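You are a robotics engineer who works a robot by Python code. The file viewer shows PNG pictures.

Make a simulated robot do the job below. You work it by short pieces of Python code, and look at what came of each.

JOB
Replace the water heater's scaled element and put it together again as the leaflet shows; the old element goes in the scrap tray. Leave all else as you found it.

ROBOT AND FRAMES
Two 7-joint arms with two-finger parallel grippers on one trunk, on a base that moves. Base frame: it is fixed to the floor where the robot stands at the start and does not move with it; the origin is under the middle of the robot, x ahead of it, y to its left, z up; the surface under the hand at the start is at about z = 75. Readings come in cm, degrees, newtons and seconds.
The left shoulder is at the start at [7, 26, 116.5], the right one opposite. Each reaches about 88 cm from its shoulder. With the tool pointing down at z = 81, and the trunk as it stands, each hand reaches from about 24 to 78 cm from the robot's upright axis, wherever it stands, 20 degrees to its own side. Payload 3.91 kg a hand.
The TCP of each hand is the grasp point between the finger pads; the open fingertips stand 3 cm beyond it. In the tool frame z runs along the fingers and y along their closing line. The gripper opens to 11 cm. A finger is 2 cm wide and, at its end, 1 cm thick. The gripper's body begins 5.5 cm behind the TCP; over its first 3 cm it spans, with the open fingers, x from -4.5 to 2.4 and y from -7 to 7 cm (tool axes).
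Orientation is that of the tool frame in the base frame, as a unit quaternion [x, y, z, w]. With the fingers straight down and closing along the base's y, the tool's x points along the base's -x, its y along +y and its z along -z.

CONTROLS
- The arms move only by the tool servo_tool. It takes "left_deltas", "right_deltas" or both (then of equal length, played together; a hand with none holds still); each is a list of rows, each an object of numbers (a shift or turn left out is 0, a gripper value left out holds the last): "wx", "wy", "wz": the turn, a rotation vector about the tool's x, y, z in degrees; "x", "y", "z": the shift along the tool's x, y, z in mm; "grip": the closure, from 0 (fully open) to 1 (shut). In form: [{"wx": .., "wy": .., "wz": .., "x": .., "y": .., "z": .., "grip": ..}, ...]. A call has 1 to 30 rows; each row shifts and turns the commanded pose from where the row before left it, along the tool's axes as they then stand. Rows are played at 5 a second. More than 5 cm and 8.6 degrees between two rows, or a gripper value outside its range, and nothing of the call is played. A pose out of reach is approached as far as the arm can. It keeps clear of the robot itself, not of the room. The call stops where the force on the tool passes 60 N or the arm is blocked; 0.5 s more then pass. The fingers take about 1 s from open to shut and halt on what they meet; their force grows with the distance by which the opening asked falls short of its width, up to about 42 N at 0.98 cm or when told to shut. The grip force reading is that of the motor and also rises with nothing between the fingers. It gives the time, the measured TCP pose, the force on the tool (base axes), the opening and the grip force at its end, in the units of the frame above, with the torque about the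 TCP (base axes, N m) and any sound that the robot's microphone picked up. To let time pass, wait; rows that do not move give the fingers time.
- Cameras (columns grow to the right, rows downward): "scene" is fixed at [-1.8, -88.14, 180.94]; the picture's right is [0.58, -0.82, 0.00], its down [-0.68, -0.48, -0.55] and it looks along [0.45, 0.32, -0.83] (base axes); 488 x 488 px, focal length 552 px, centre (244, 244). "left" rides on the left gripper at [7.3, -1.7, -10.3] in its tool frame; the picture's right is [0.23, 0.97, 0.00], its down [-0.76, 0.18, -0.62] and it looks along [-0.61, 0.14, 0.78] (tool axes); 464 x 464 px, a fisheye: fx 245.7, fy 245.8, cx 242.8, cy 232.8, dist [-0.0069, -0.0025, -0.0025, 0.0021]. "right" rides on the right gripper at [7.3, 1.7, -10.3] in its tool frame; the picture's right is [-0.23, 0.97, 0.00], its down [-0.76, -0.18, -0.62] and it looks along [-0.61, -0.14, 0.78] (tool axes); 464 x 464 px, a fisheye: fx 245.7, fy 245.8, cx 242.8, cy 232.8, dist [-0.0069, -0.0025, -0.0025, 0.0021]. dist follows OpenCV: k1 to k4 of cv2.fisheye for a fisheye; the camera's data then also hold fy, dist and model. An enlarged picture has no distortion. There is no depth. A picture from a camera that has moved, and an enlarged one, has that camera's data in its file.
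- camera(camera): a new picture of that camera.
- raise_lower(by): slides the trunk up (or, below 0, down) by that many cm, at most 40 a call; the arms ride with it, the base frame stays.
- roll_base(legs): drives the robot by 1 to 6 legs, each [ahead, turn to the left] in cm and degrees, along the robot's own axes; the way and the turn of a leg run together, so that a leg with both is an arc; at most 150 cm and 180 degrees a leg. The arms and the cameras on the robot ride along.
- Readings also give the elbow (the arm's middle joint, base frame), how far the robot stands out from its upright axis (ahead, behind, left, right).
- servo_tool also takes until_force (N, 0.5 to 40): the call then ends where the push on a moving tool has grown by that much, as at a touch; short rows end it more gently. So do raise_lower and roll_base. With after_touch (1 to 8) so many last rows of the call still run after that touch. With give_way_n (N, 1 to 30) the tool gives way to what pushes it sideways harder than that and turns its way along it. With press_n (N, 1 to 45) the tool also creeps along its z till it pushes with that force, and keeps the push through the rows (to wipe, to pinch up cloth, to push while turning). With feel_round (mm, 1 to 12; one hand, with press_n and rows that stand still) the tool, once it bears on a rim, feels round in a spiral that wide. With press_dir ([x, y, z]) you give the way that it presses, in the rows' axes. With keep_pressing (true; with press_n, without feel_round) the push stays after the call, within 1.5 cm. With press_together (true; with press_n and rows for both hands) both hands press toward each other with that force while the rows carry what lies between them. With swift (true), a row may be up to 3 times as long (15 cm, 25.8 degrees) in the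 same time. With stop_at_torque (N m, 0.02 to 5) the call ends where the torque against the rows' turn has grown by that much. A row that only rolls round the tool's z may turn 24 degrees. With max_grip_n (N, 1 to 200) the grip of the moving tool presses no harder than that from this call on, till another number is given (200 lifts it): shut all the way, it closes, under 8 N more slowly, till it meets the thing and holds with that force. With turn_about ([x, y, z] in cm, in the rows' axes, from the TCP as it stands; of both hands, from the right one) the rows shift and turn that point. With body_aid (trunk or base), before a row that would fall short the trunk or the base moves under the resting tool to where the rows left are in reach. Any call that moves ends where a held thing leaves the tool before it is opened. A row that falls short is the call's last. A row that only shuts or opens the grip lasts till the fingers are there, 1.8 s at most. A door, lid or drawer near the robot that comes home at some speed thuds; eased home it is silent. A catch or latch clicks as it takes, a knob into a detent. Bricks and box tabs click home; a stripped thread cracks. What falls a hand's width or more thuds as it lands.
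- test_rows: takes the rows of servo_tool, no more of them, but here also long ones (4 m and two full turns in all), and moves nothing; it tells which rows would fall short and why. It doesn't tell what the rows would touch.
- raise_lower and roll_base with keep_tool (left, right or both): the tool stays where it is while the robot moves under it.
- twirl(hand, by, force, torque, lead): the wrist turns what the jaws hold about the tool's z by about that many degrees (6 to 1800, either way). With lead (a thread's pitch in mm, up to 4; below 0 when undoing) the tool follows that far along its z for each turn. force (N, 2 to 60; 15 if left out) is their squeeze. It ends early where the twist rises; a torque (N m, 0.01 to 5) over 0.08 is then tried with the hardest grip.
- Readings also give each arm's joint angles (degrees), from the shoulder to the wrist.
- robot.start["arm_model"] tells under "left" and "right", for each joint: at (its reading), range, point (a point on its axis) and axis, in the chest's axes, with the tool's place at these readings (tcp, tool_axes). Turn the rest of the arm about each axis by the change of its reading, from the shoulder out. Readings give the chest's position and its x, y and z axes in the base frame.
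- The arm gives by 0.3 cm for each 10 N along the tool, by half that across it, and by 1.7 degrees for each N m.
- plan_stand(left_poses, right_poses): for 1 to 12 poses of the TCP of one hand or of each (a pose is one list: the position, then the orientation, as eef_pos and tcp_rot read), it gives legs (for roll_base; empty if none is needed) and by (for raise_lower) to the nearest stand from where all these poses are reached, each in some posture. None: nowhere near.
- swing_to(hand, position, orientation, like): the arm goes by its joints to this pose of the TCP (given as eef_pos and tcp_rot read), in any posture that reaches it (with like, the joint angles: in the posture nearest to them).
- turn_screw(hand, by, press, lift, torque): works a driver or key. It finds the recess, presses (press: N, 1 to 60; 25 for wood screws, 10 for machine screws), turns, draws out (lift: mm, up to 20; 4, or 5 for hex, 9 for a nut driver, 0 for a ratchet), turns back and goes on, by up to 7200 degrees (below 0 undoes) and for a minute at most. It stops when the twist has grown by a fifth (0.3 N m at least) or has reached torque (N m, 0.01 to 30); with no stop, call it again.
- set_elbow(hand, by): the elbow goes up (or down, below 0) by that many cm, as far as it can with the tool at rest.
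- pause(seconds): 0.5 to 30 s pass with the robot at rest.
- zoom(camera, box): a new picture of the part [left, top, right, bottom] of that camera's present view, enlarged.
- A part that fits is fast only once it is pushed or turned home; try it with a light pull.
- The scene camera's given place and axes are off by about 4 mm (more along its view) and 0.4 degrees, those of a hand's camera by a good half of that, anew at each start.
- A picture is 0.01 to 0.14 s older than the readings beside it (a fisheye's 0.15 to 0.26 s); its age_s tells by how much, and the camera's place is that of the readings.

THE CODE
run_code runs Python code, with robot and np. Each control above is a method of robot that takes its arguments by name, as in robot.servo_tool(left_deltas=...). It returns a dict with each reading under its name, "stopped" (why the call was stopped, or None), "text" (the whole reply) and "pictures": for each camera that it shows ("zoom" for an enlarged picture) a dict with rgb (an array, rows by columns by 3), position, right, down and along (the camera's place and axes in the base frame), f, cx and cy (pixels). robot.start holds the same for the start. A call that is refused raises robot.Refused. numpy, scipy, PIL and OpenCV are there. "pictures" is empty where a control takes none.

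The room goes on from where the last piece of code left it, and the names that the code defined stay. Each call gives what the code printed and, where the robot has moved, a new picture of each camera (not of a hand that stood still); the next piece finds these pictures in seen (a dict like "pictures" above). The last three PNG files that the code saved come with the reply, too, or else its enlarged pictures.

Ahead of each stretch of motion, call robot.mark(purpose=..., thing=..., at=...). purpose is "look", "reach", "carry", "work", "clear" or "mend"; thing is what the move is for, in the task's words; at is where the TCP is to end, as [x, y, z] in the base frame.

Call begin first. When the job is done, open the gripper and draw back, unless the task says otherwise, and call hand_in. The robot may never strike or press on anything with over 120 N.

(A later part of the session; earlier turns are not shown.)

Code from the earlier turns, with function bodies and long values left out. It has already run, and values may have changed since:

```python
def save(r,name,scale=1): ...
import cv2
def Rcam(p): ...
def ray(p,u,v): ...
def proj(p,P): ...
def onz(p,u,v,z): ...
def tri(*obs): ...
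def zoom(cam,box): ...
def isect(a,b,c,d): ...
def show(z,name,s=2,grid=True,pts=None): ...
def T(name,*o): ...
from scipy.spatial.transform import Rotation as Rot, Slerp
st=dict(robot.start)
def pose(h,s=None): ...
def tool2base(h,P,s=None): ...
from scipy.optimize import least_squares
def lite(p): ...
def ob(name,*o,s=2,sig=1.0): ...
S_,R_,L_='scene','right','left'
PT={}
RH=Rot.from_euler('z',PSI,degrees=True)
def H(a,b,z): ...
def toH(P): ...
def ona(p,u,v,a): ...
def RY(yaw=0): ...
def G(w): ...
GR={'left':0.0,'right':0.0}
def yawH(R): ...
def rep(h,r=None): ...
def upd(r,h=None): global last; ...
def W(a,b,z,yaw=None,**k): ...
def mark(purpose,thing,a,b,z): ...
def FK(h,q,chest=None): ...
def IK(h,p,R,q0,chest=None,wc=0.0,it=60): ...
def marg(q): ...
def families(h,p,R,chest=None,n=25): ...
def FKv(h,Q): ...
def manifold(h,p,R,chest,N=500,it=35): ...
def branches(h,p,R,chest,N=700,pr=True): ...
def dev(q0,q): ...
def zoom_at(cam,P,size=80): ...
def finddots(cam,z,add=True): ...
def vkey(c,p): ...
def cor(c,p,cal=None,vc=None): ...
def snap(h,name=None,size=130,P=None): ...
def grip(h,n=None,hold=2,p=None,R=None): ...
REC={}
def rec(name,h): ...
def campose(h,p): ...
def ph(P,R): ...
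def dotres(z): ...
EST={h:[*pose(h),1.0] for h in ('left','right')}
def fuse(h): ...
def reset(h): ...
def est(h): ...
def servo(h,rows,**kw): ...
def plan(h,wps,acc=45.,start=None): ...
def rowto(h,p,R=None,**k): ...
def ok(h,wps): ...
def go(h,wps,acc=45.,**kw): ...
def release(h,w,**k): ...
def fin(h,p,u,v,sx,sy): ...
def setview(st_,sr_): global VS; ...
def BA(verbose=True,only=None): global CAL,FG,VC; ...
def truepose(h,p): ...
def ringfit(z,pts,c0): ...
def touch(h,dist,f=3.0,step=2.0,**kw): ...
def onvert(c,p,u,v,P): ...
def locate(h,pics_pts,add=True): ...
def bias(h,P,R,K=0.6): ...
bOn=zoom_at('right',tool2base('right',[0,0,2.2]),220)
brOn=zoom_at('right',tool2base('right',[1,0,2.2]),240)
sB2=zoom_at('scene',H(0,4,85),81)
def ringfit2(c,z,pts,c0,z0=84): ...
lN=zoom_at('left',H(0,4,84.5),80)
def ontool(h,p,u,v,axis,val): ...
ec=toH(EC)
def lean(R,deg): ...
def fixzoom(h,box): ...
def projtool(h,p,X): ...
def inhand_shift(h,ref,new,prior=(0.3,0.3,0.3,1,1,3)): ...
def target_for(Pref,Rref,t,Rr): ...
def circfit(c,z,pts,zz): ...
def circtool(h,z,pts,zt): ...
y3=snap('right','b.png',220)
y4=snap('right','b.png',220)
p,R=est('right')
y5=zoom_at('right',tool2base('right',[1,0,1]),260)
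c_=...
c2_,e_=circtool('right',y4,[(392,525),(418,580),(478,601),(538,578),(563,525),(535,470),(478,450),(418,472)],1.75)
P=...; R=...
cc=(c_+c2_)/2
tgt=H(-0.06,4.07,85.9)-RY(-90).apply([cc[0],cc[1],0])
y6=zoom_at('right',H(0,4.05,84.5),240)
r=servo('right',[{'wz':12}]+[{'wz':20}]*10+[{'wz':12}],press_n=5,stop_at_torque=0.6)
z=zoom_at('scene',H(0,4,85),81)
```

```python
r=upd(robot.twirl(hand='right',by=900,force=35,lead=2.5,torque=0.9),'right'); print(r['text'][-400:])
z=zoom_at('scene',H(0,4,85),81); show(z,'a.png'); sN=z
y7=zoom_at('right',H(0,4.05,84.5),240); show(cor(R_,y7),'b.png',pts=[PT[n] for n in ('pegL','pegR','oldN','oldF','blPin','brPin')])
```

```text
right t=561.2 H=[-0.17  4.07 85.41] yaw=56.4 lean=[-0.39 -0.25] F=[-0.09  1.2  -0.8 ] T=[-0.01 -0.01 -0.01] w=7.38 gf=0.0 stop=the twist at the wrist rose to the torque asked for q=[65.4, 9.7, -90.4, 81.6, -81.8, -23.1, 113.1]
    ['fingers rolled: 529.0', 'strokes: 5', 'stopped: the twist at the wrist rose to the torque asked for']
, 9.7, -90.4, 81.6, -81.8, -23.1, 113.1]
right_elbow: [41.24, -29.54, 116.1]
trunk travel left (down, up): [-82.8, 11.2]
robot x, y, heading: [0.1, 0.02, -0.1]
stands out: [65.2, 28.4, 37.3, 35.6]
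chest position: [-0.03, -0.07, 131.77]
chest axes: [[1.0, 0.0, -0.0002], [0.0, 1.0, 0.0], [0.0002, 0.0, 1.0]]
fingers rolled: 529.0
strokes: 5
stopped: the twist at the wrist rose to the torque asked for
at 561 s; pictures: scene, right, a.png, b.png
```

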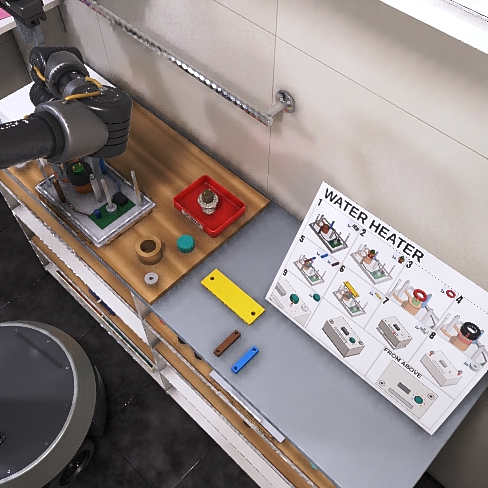

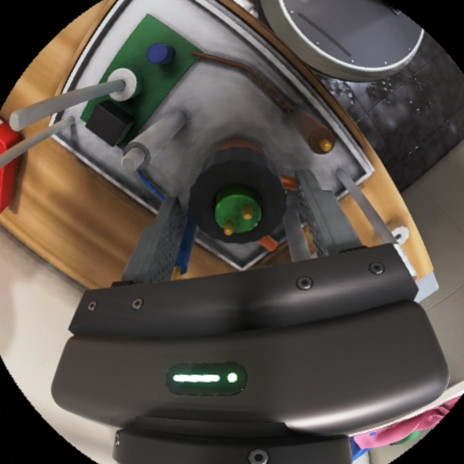

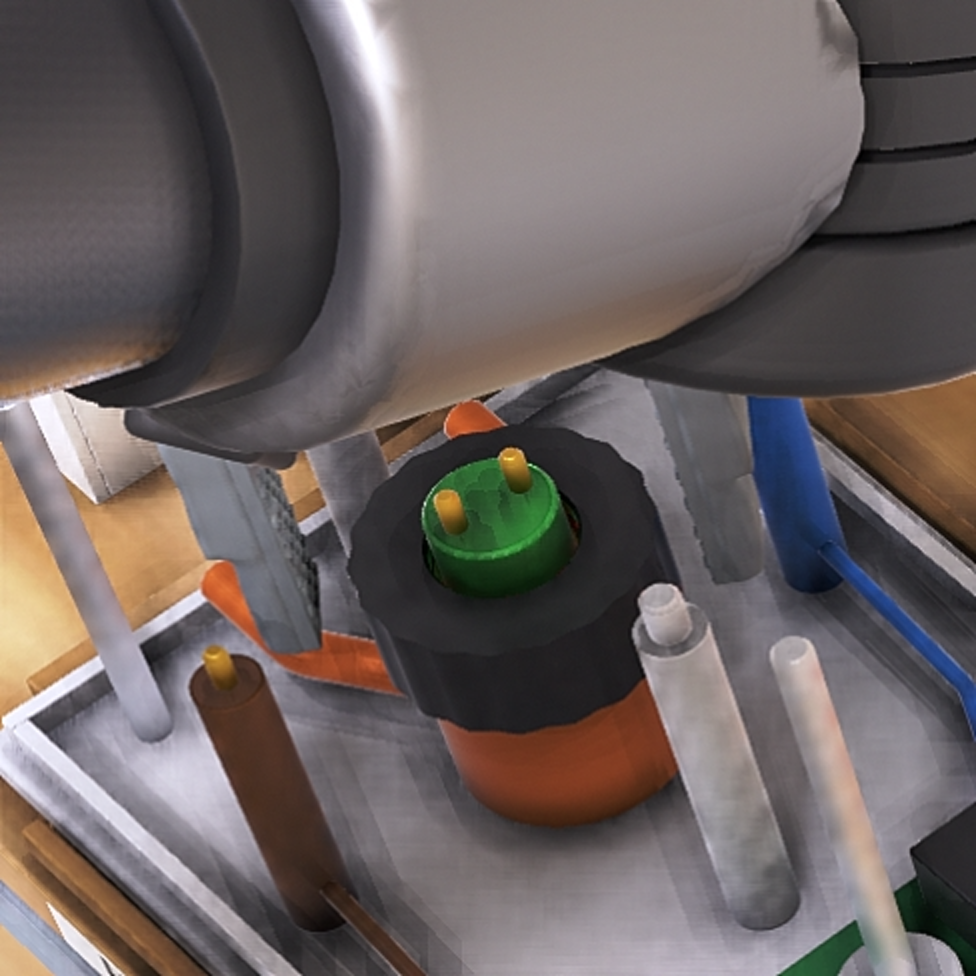

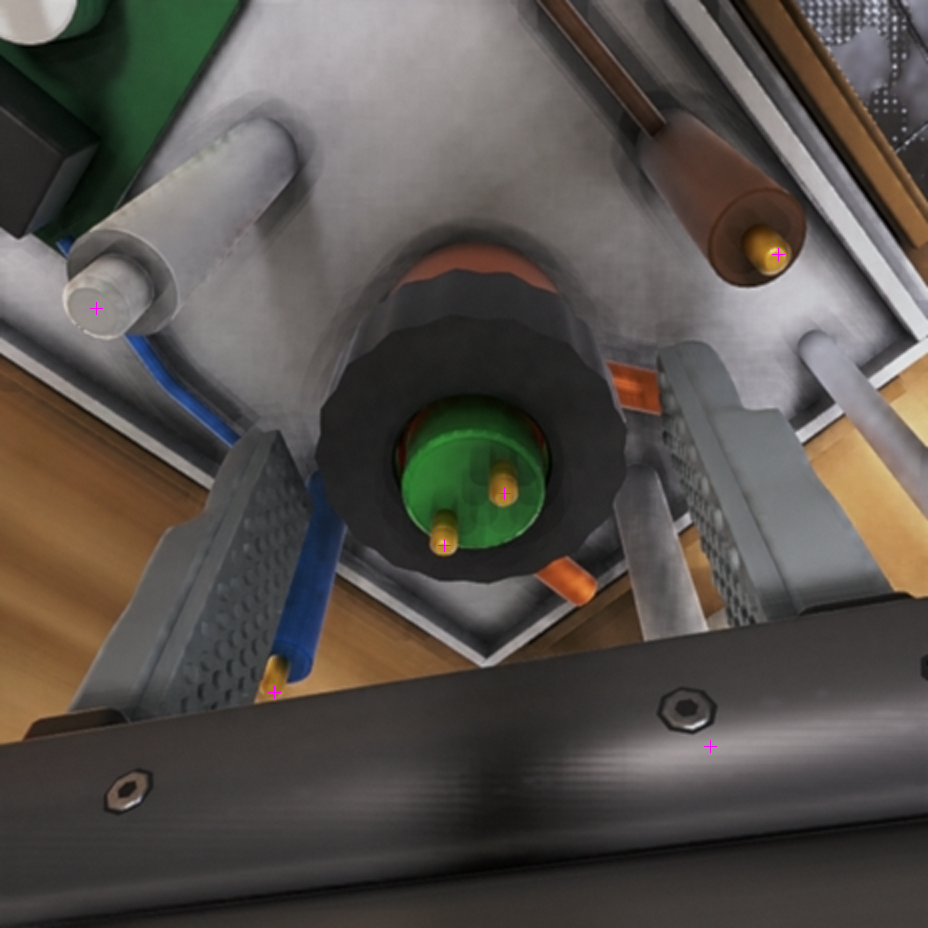

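```python
reset('right'); GR['right']=G(7.38)
p,R=est('right')
mark('clear','black nut',ec[0],ec[1],96)
pb,Rb,_=REC['brown_off']
wps=[dict(p=p+[0,0,5],v=8,r=1),dict(p=np.r_[p[:2],96.5],v=16,r=2.5),dict(p=np.r_[pb[:2],96],R=RY(180),w=3.2,v=18,r=8),dict(p=np.r_[pb[:2],81],v=14)]
rows=plan('right',wps,acc=30); print(len(rows),robot.test_rows(right_deltas=rows[:30])['text'])
mark('reach','brown link',*toH(pb))
go('right',wps,acc=30)
y8=snap('right','b.png',220)
sM=zoom_at('scene',H(0,4,85),81); show(cor(S_,sM),'c.png')
lM=zoom_at('left',H(0,4,84.5),80); show(cor(L_,lM),'a.png')
```

```text
32 every row is in reach
right t=567.7 H=[ -4.58 -49.09  83.71] yaw=179.8 lean=[-0.01  0.11] F=[ 0.05 -0.3  -0.4 ] T=[-0.02 -0.02 -0.04] w=3.17 gf=0.1 stop=None q=[76.6, 74.8, -122.6, 90.7, -44.4, -3.9, -65.5]
    ["right joints allow a turn about the tool's z of: [240.0, -110.0]"]
    est [ -4.53 -49.05  83.72] yaw 179.89 lean [-0.    0.06]
right t=568.6 H=[ -4.66 -49.09  81.04] yaw=179.8 lean=[-0.01  0.11] F=[-0.64  0.81  0.1 ] T=[-0.03  0.02 -0.03] w=3.17 gf=0.0 stop=None q=[72.1, 72.0, -123.0, 86.8, -39.7, -2.9, -65.6]
    ["right joints allow a turn about the tool's z of: [240.0, -110.0]"]
    est [ -4.58 -49.06  81.01] yaw 179.86 lean [-0.01  0.08]
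at 569 s; pictures: scene, right, b.png, c.png, a.png
```

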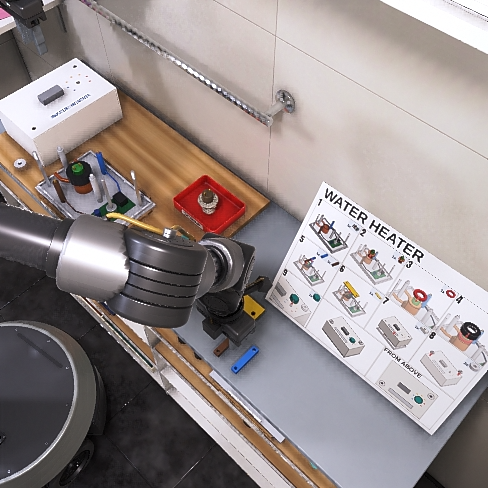

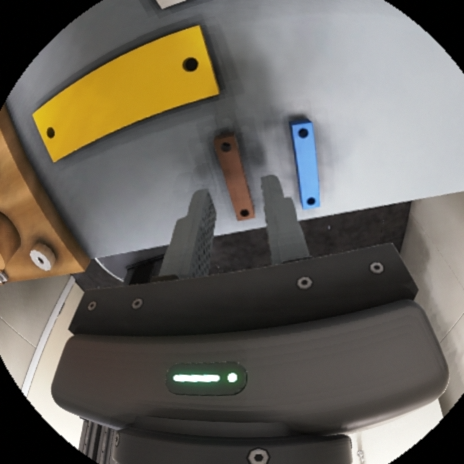

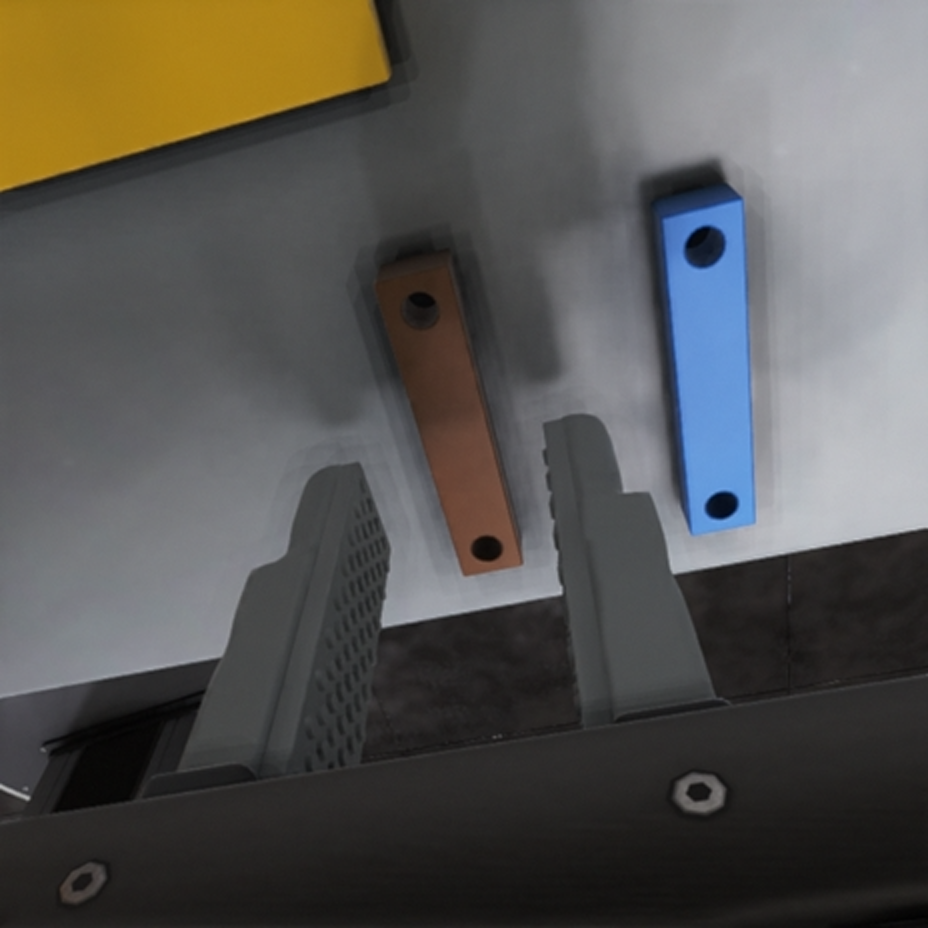

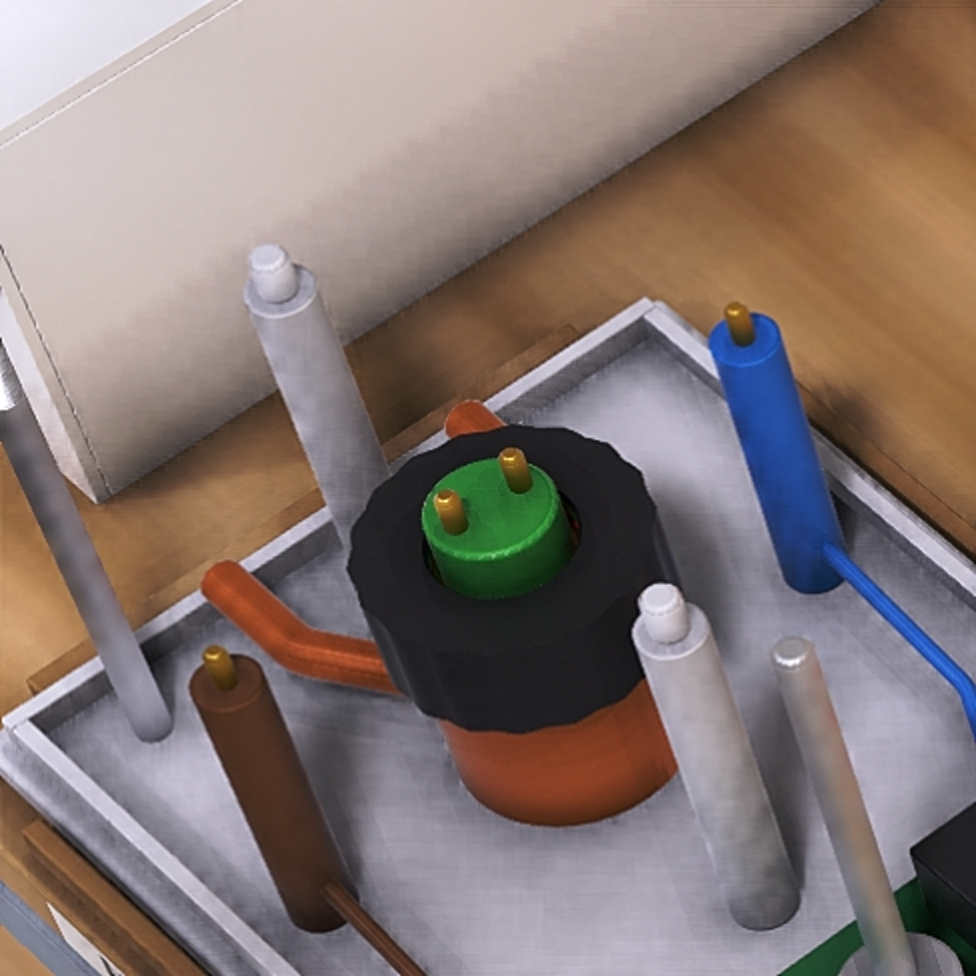

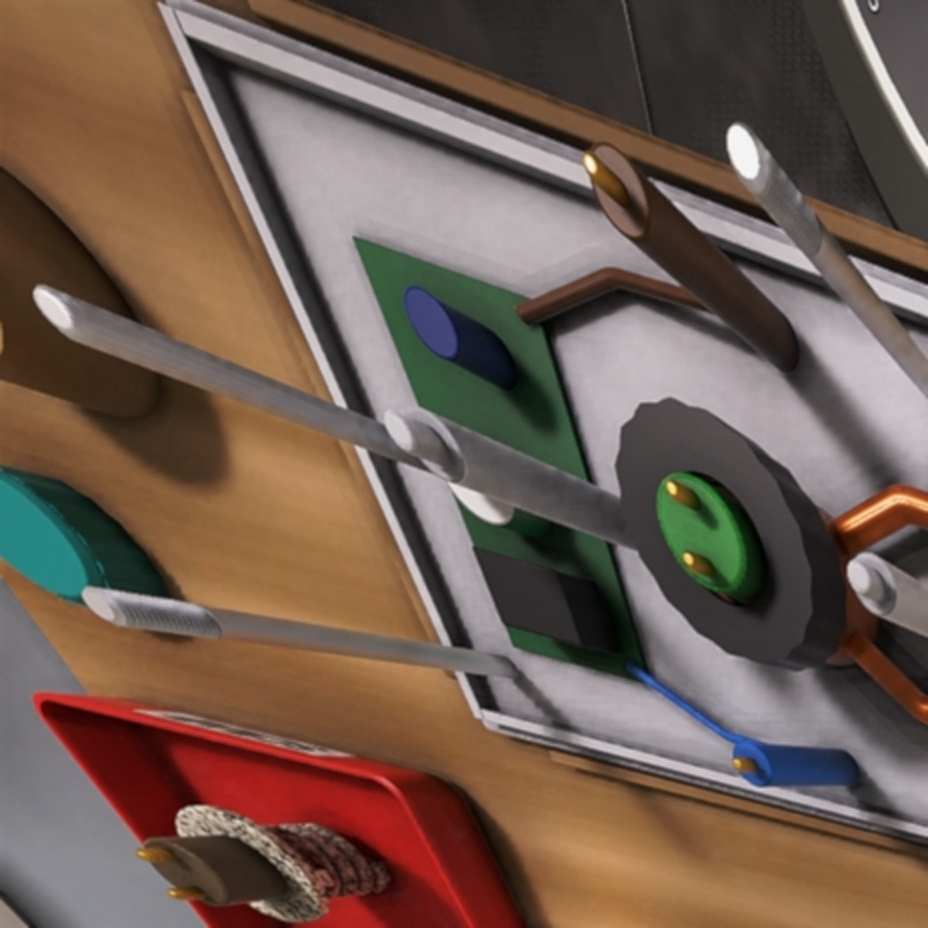

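```python
pairs=[(S_,sB2,sM,'pegL',(265,253),(267,257)),(S_,sB2,sM,'pegR',(660,592),(661,598)),(S_,sB2,sM,'blPin',(734,303),(736,308)),(S_,sB2,sM,'brPin',(214,649),(214,653)),(S_,sB2,sM,'shaft',(790,645),(790,651))]
def match(za,zb,uv,r=22):
    A=cv2.resize(za['rgb'],None,fx=4,fy=4,interpolation=cv2.INTER_CUBIC);B=cv2.resize(zb['rgb'],None,fx=4,fy=4,interpolation=cv2.INTER_CUBIC)
    u,v=int(uv[0]*2),int(uv[1]*2); T_=A[v-r*2:v+r*2,u-r*2:u+r*2]; m=cv2.matchTemplate(B[v-r*2-30:v+r*2+30,u-r*2-30:u+r*2+30],T_,cv2.TM_CCOEFF_NORMED)
    _,s,_,l=cv2.minMaxLoc(m); return uv[0]+(l[0]-30)/2,uv[1]+(l[1]-30)/2
A=[];B=[]
for c,za,zb,n,a,b in pairs:
    b=match(za,zb,a); A.append(toH(onz(cor(c,za),a[0]/2,a[1]/2,PT[n][2]))); B.append(toH(onz(cor(c,zb),b[0]/2,b[1]/2,PT[n][2]))); print(n,b,B[-1]-A[-1])
for n,a in dict(studL=(747,157),studR=(109,612),shaft=(63,318),pegR=(403,437)).items():
    b=match(lN,lM,a,r=16); A.append(toH(onz(cor(L_,lN,vc={}),a[0]/2,a[1]/2,PT[n][2]))); B.append(toH(onz(cor(L_,lN,vc={}),b[0]/2,b[1]/2,PT[n][2]))); print(n,b,B[-1]-A[-1])
print(lN['cx'],lM['cx'],lN['cy'],lM['cy'])
A=np.array(A)[:,:2];B=np.array(B)[:,:2]
s=least_squares(lambda x:(A+x[:2]+np.radians(x[2])*np.c_[-A[:,1],A[:,0]]-B).ravel(),np.zeros(3)); print(s.x,s.fun.round(2))
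DS=s.x
def moved(P): 
    q=toH(P); return H(*(q[:2]+DS[:2]+np.radians(DS[2])*np.array([-q[1],q[0]])),q[2])
PT0={k:v.copy() for k,v in PT.items()}
for k in PT:
    if k not in ('pinN','pinF','boardFR'): PT[k]=moved(PT[k])
RM=Rot.from_euler('z',DS[2],degrees=True)
# brown link on the table
zt=est('right')[0][2]-76.1
h1=ontool('right',y8,420,311,2,zt); h2=ontool('right',y8,487,548,2,zt); print(h1,h2,np.linalg.norm(h1-h2),np.degrees(np.arctan2(*(h1-h2)[[1,0]])))
print('ref in hand',ontool('right',brOn,460,452,2,1.96),ontool('right',bOn,430,350,2,1.95))
```

```text
pegL (269.0, 268.0) [-0.18 -0.38 -0.  ]
pegR (660.5, 597.0) [-0.07 -0.11  0.  ]
blPin (736.5, 308.0) [-0.05 -0.14  0.  ]
brPin (212.5, 651.5) [-0.06 -0.03  0.  ]
shaft (790.0, 651.0) [-0.09 -0.11 -0.  ]
studL (741.0, 148.5) [-0.07 -0.1   0.  ]
studR (100.0, 605.5) [-0.1  -0.13  0.  ]
shaft (53.0, 308.5) [-0.11 -0.11  0.  ]
pegR (396.5, 430.5) [-0.09 -0.11  0.  ]
623.2 623.2 623.2 623.2
[-0.09 -0.13 -0.06] [ 0.1   0.25 -0.02 -0.03 -0.04 -0.   -0.03 -0.1  -0.01 -0.02 -0.01 -0.03  0.   -0.01  0.01 -0.03 -0.   -0.03]
[ 2.7  -0.18  4.91] [-2.62 -0.12  4.91] 5.319788290250892 -0.6567686035770073
ref in hand [ 2.65 -0.02  1.96] [2.65 0.03 1.95]
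at 569 s; pictures: none, as the robot has not moved
```

```python
keep=[1,2,4,5,6,7,8]; A=A[keep];B=B[keep]
s=least_squares(lambda x:(A+x[:2]+np.radians(x[2])*np.c_[-A[:,1],A[:,0]]-B).ravel(),np.zeros(3)); print(s.x,s.fun.round(2)); DS=s.x
for k in PT:
    if k not in ('pinN','pinF','boardFR'): PT[k]=moved(PT0[k])
RM=Rot.from_euler('z',DS[2],degrees=True)
p,R=est('right'); m=(h1+h2)/2; tgt=p+R.apply([m[0],m[1],0]); tgt[2]=78.15; Rg=R*Rot.from_euler('z',-0.6,degrees=True)
r=go('right',[dict(p=tgt+[0,0,1.6],R=Rg,v=4,r=0.3),dict(p=tgt,v=3)],until_force=5)
assert r['stopped'] is None
grip('right',n=200)
assert 1.1<st['right_gripper_width']<1.4
cr=toH((PT['brPin']+PT['oldN'])/2); print(cr)
mark('carry','brown link',cr[0],cr[1],87.8)
p,R=est('right')
go('right',[dict(p=np.r_[p[:2],96],v=16,r=8),W(cr[0],cr[1],96,180,v=18,r=2.5),W(cr[0],cr[1],89.6,v=7)],acc=30)
a1=zoom_at('right',tool2base('right',[1.5,0,2.2]),250); show(cor(R_,a1),'a.png',pts=[PT[n] for n in ('pegL','pegR','oldF','blPin','studL')])
a2=zoom('right',[175,120,295,260]); show(a2,'b.png')
sK=zoom_at('scene',H(0,4,85),81); show(sK,'c.png')
```

```text
[-0.08 -0.11 -0.14] [-0.01 -0.01 -0.02  0.01 -0.01  0.    0.02  0.   -0.    0.    0.01 -0.01  0.01 -0.01]
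right t=570.3 H=[ -4.45 -49.07  78.31] yaw=-179.6 lean=[0.11 0.01] F=[0.94 1.06 0.4 ] T=[ 0.03  0.02 -0.02] w=3.17 gf=0.1 stop=None q=[67.6, 68.7, -123.0, 82.4, -35.4, -1.7, -65.9]
    ["right joints allow a turn about the tool's z of: [250.0, -110.0]"]
    est [ -4.51 -48.97  78.21] yaw -179.57 lean [0.04 0.06]
right t=571.5 H=[ -4.46 -48.92  78.29] yaw=-179.6 lean=[0.11 0.01] F=[-0.18 -0.13  0.2 ] T=[0.   0.   0.03] w=1.27 gf=42.0 stop=None q=[67.5, 68.7, -123.0, 82.2, -35.4, -1.6, -65.9]
    ["right joints allow a turn about the tool's z of: [250.0, -110.0]"]
    est [ -4.49 -48.95  78.24] yaw -179.58 lean [0.06 0.04]
[-3.55  3.94 85.43]
right t=577.1 H=[-3.39  3.9  89.59] yaw=-179.7 lean=[0.22 0.13] F=[ 0.82 -0.07 -0.3 ] T=[ 0.02 -0.03 -0.02] w=1.27 gf=42.0 stop=None q=[83.2, 7.5, -113.5, 99.0, -66.9, -10.6, 9.7]
    ["right joints allow a turn about the tool's z of: [160.0, -190.0]"]
    est [-3.5   3.92 89.6 ] yaw -179.91 lean [0.07 0.04]
at 577 s; pictures: scene, right, a.png, b.png, c.png
```

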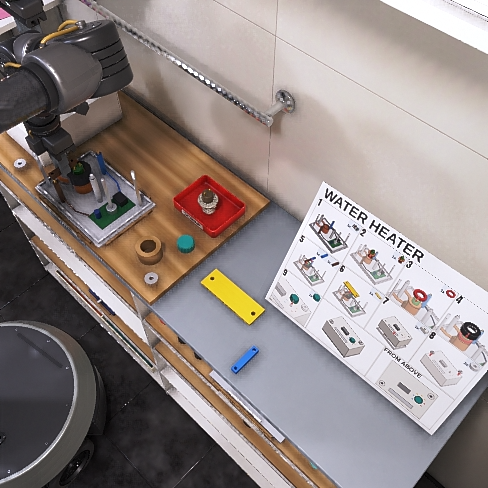

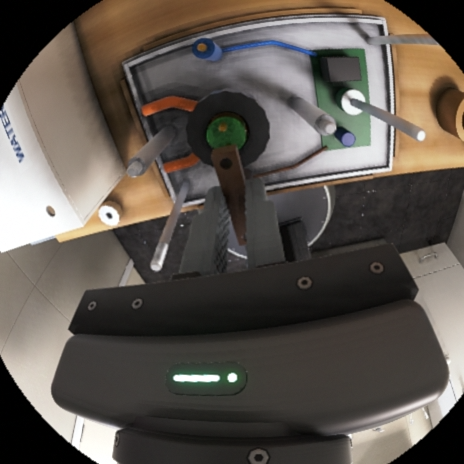

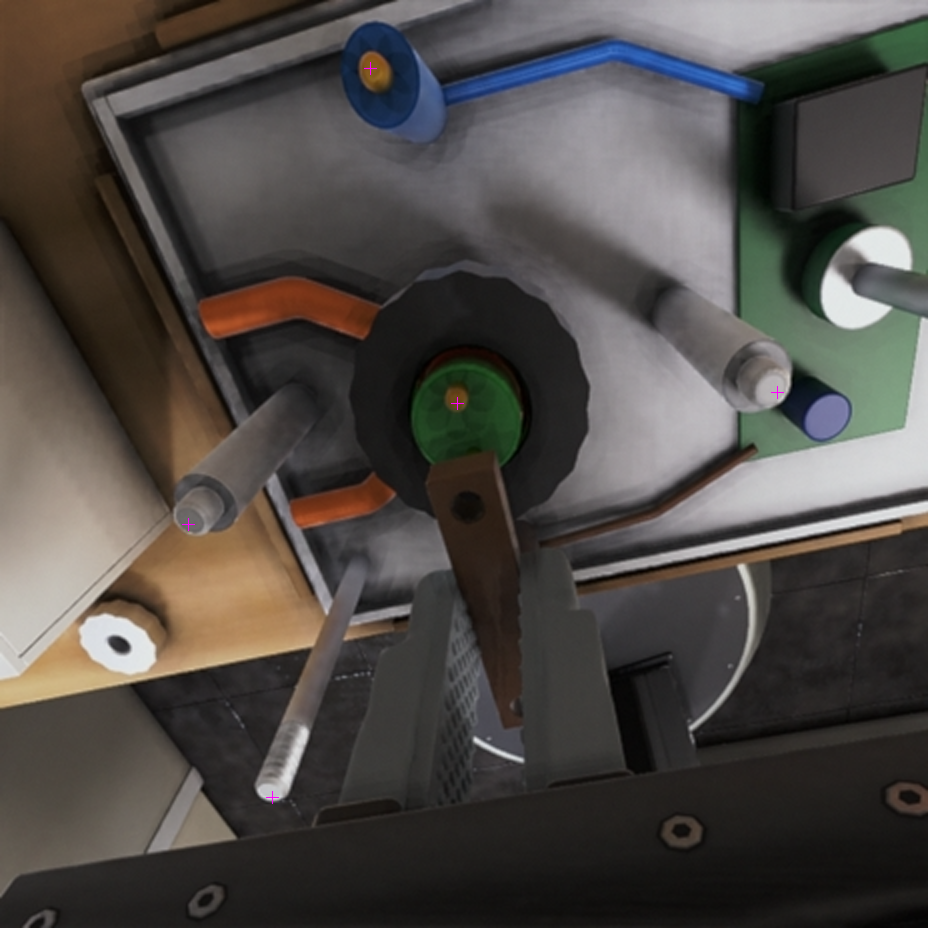

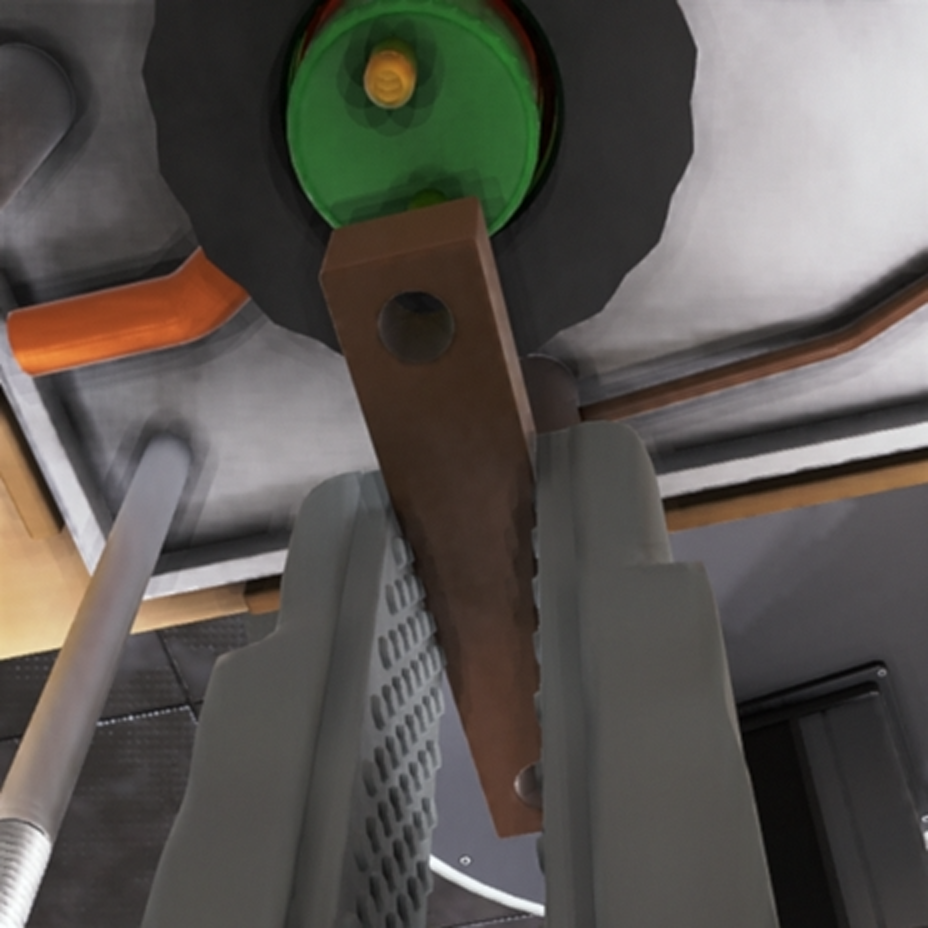

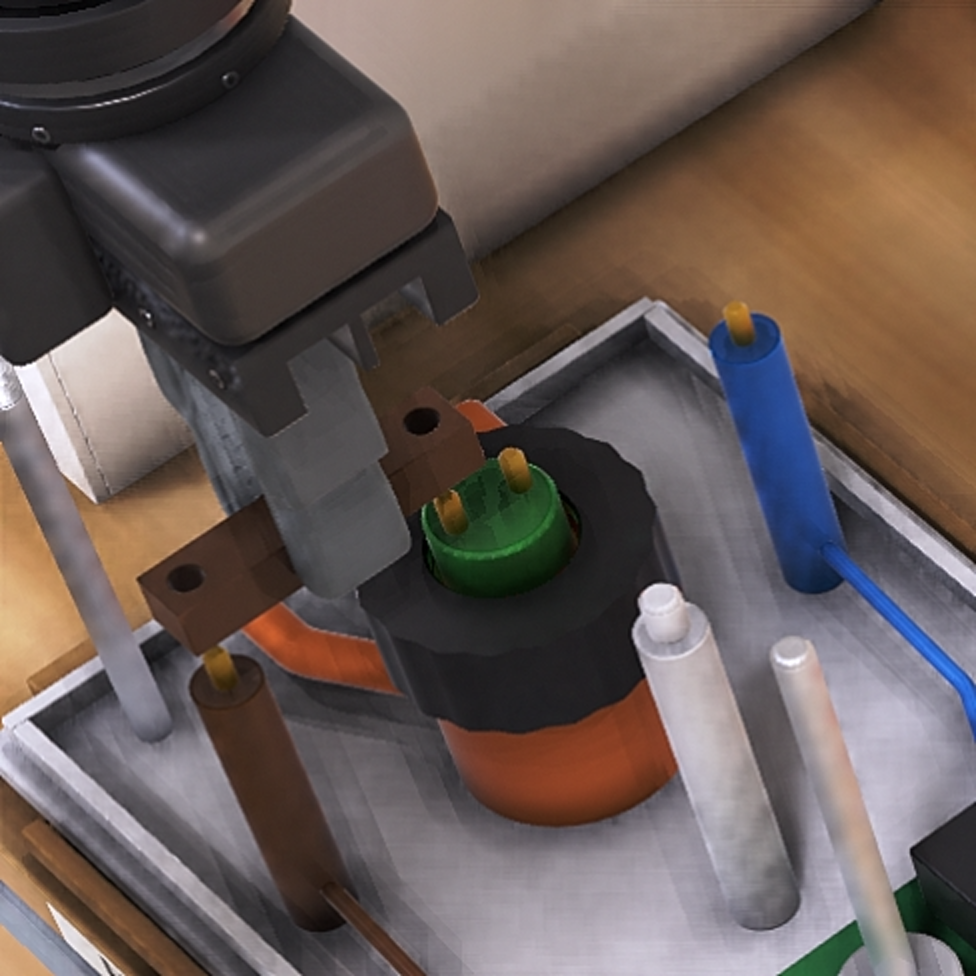

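```python
P,R=locate('right',[(a1,'blPin',371,69),(a1,'pegL',188,521),(a1,'pegR',771,389),(a1,'studL',270,790),(a2,'oldF',388,85)]); bias('right',P,R,0.9)
def scene_fix(sp,known):
    """scene picture with its principal point nudged so that nearby mapped points fit"""
    q=cor(S_,sp); d=np.mean([np.array([u,v])/2-proj(q,PT[n]) for n,u,v in known],0); q=dict(q); q['cx']+=d[0]; q['cy']+=d[1]
    print('scene nudge',d,[(np.array([u,v])/2-proj(q,PT[n])).round(1) for n,u,v in known]); return q
sq=scene_fix(sK,[('oldF',511,455),('oldN',445,497),('brPin',214,653),('blPin',736,308)])
X1,e=tri((cor(R_,a2),416/2,326/2),(sq,421/2,421/2)); print(toH(X1),e,R.inv().apply(X1-P))
X2=onz(sq,185/2,577/2,X1[2]); print(toH(X2),R.inv().apply(X2-P))
print('hand only',ontool('right',a2,416,326,2,2.08),ontool('right',a2,539,785,2,2.08))
print('pins',toH(PT['oldN']),toH(PT['brPin']), 'scene oldN',toH(onz(sq,445/2,497/2,PT['oldN'][2])),'brPin',toH(onz(sq,214/2,653/2,PT['brPin'][2])))
```

```text
true [-3.46  3.93 89.91] yaw -179.71 lean [ 0.19 -0.07] res [-0.8 -0.3  0.3 -0.3  0.4  0.4  0.7  1.1 -0.1 -0.1] | est [-3.5   3.92 89.6 ] yaw -179.91 lean [0.07 0.04]
scene nudge [ 0.06 -0.71] [array([-0.2,  0. ]), array([-0.5, -0.4]), array([0.3, 0.2]), array([0.5, 0.2])]
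[-0.84  3.94 87.58] [0.03, 0.03] [ 2.61 -0.    2.34]
[-6.17  3.87 87.58] [-2.71  0.04  2.33]
hand only [2.68 0.02 2.08] [-2.65 -0.05  2.08]
pins [-0.89  3.94 85.45] [-6.22  3.94 85.42] scene oldN [-0.88  3.98 85.45] brPin [-6.21  3.94 85.42]
at 577 s; pictures: none, as the robot has not moved
```

```python
def nudge_rows(h,da,db,dyaw,dz0,n,step):
    p,R=est(h); d=R.inv().apply(RH.apply([da,db,-dz0]))*10
    return [dict(x=d[0],y=d[1],z=d[2],wz=-dyaw)]+[{'z':step}]*n
mark('work','brown link',cr[0],cr[1],87.85)
EST['right'][0][2]=89.65
r=servo('right',nudge_rows('right',-0.045,0.045,-0.5,0.3,14,1.5),until_force=5)
sK2=zoom_at('scene',H(0,4,85),81); show(sK2,'c.png')
a3=zoom('right',[175,120,295,260]); show(a3,'b.png')
```

```text
right t=580.0 H=[-3.68  4.01 87.94] yaw=179.7 lean=[0.11 0.12] F=[ 2.16 -0.87 -2.5 ] T=[0.07 0.04 0.04] w=1.27 gf=41.9 stop=stopped in row 12 (right hand): the force on the tool changed by as much as was asked; the commanded pose now lies on the row's line, as far along as the tool got q=[81.2, 7.2, -114.3, 97.1, -65.7, -11.9, 8.7]
    ["right joints allow a turn about the tool's z of: [170.0, -190.0]", 'heard: snap', "stopped in row 12 (right hand): the force on the tool changed by as much as was asked; the commanded pose now lies on the row's line, as far along as the tool got"]
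    est [-3.68  4.01 87.94] yaw 179.70 lean [0.11 0.12]
at 580 s; pictures: scene, right, c.png, b.png
```

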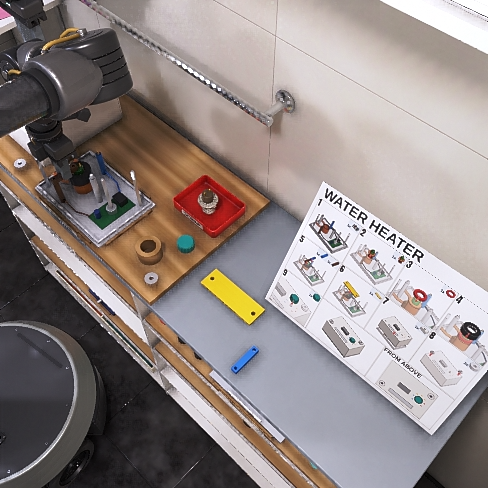

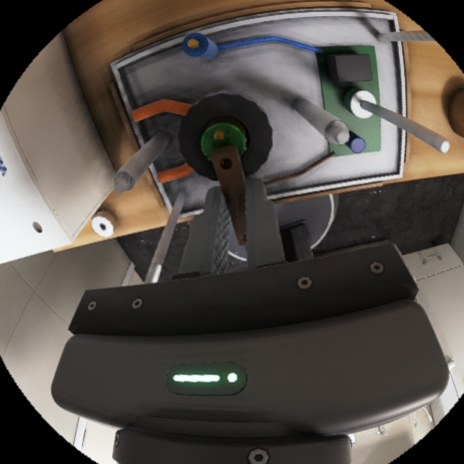

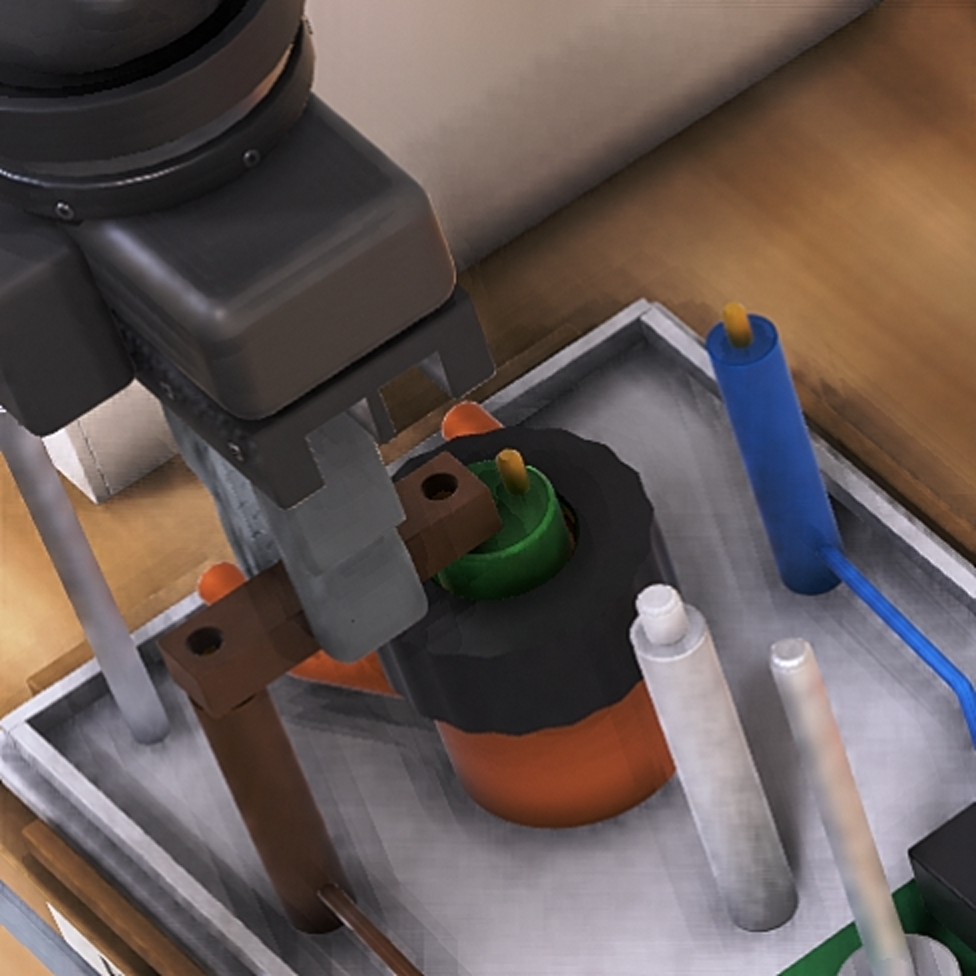

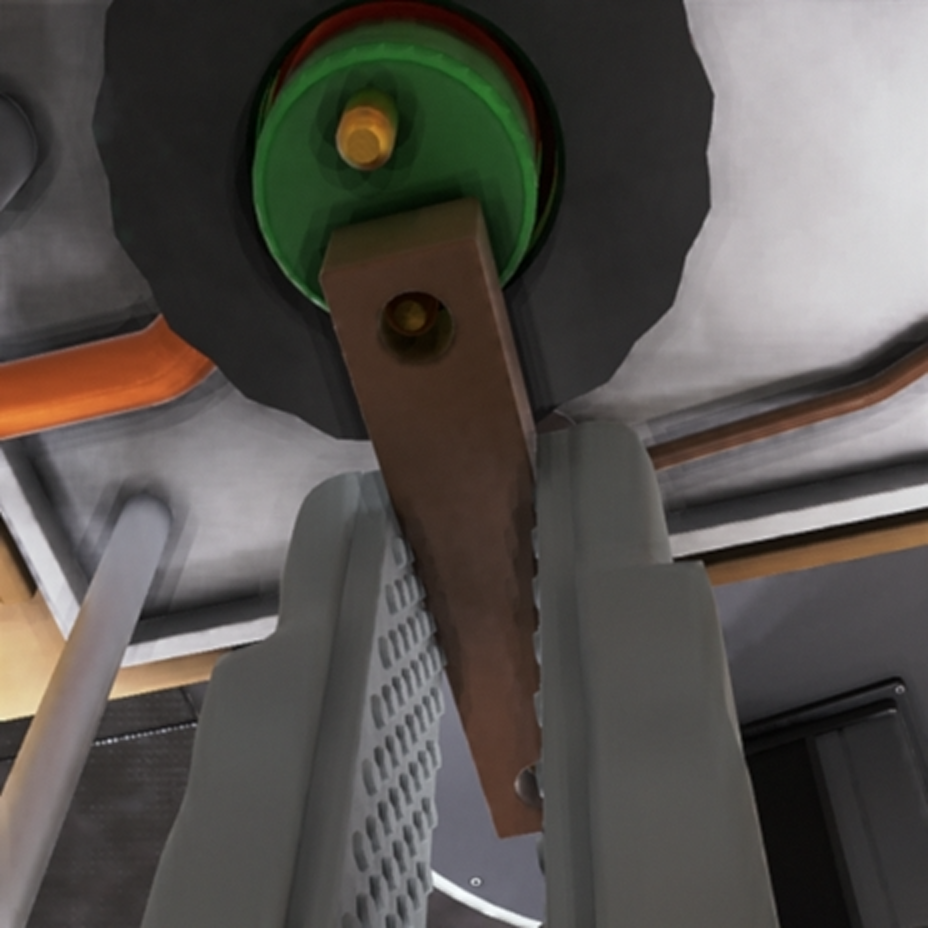

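```python
mark('clear','brown link',cr[0],cr[1],96)
release('right',3.2)
pb,Rb,_=REC['blue_off']; p,R=est('right')
mark('reach','blue link',*toH(pb))
go('right',[dict(p=np.r_[p[:2],96],v=14,r=2.5),dict(p=np.r_[pb[:2],96],R=RY(180),w=3.2,v=19,r=9),dict(p=np.r_[pb[:2],81],v=15)],acc=33)
y9=snap('right','b.png',220)
sM2=zoom_at('scene',H(0,4,85),81); show(sM2,'c.png')
lM2=zoom_at('left',H(0,4,84.5),80); show(lM2,'a.png')
```

```text
right t=580.8 H=[-3.65  4.1  87.96] yaw=179.7 lean=[0.11 0.12] F=[-0.84  0.17  0.2 ] T=[ 0.01  0.   -0.01] w=3.15 gf=0.0 stop=None q=[81.2, 7.1, -114.2, 97.0, -65.8, -11.8, 8.7]
    ["right joints allow a turn about the tool's z of: [170.0, -190.0]"]
    est [-3.66  4.06 87.95] yaw 179.70 lean [0.11 0.12]
right t=586.2 H=[ -4.78 -54.03  81.26] yaw=179.7 lean=[ 0.02 -0.23] F=[ 0.38 -0.45  0.4 ] T=[-0.03  0.01 -0.01] w=3.15 gf=0.1 stop=None q=[70.6, 73.6, -122.7, 79.4, -38.6, 2.6, -71.7]
    ["right joints allow a turn about the tool's z of: [250.0, -100.0]"]
    est [ -4.62 -54.03  81.11] yaw 179.88 lean [ 0.   -0.09]
at 586 s; pictures: scene, right, b.png, c.png, a.png
```

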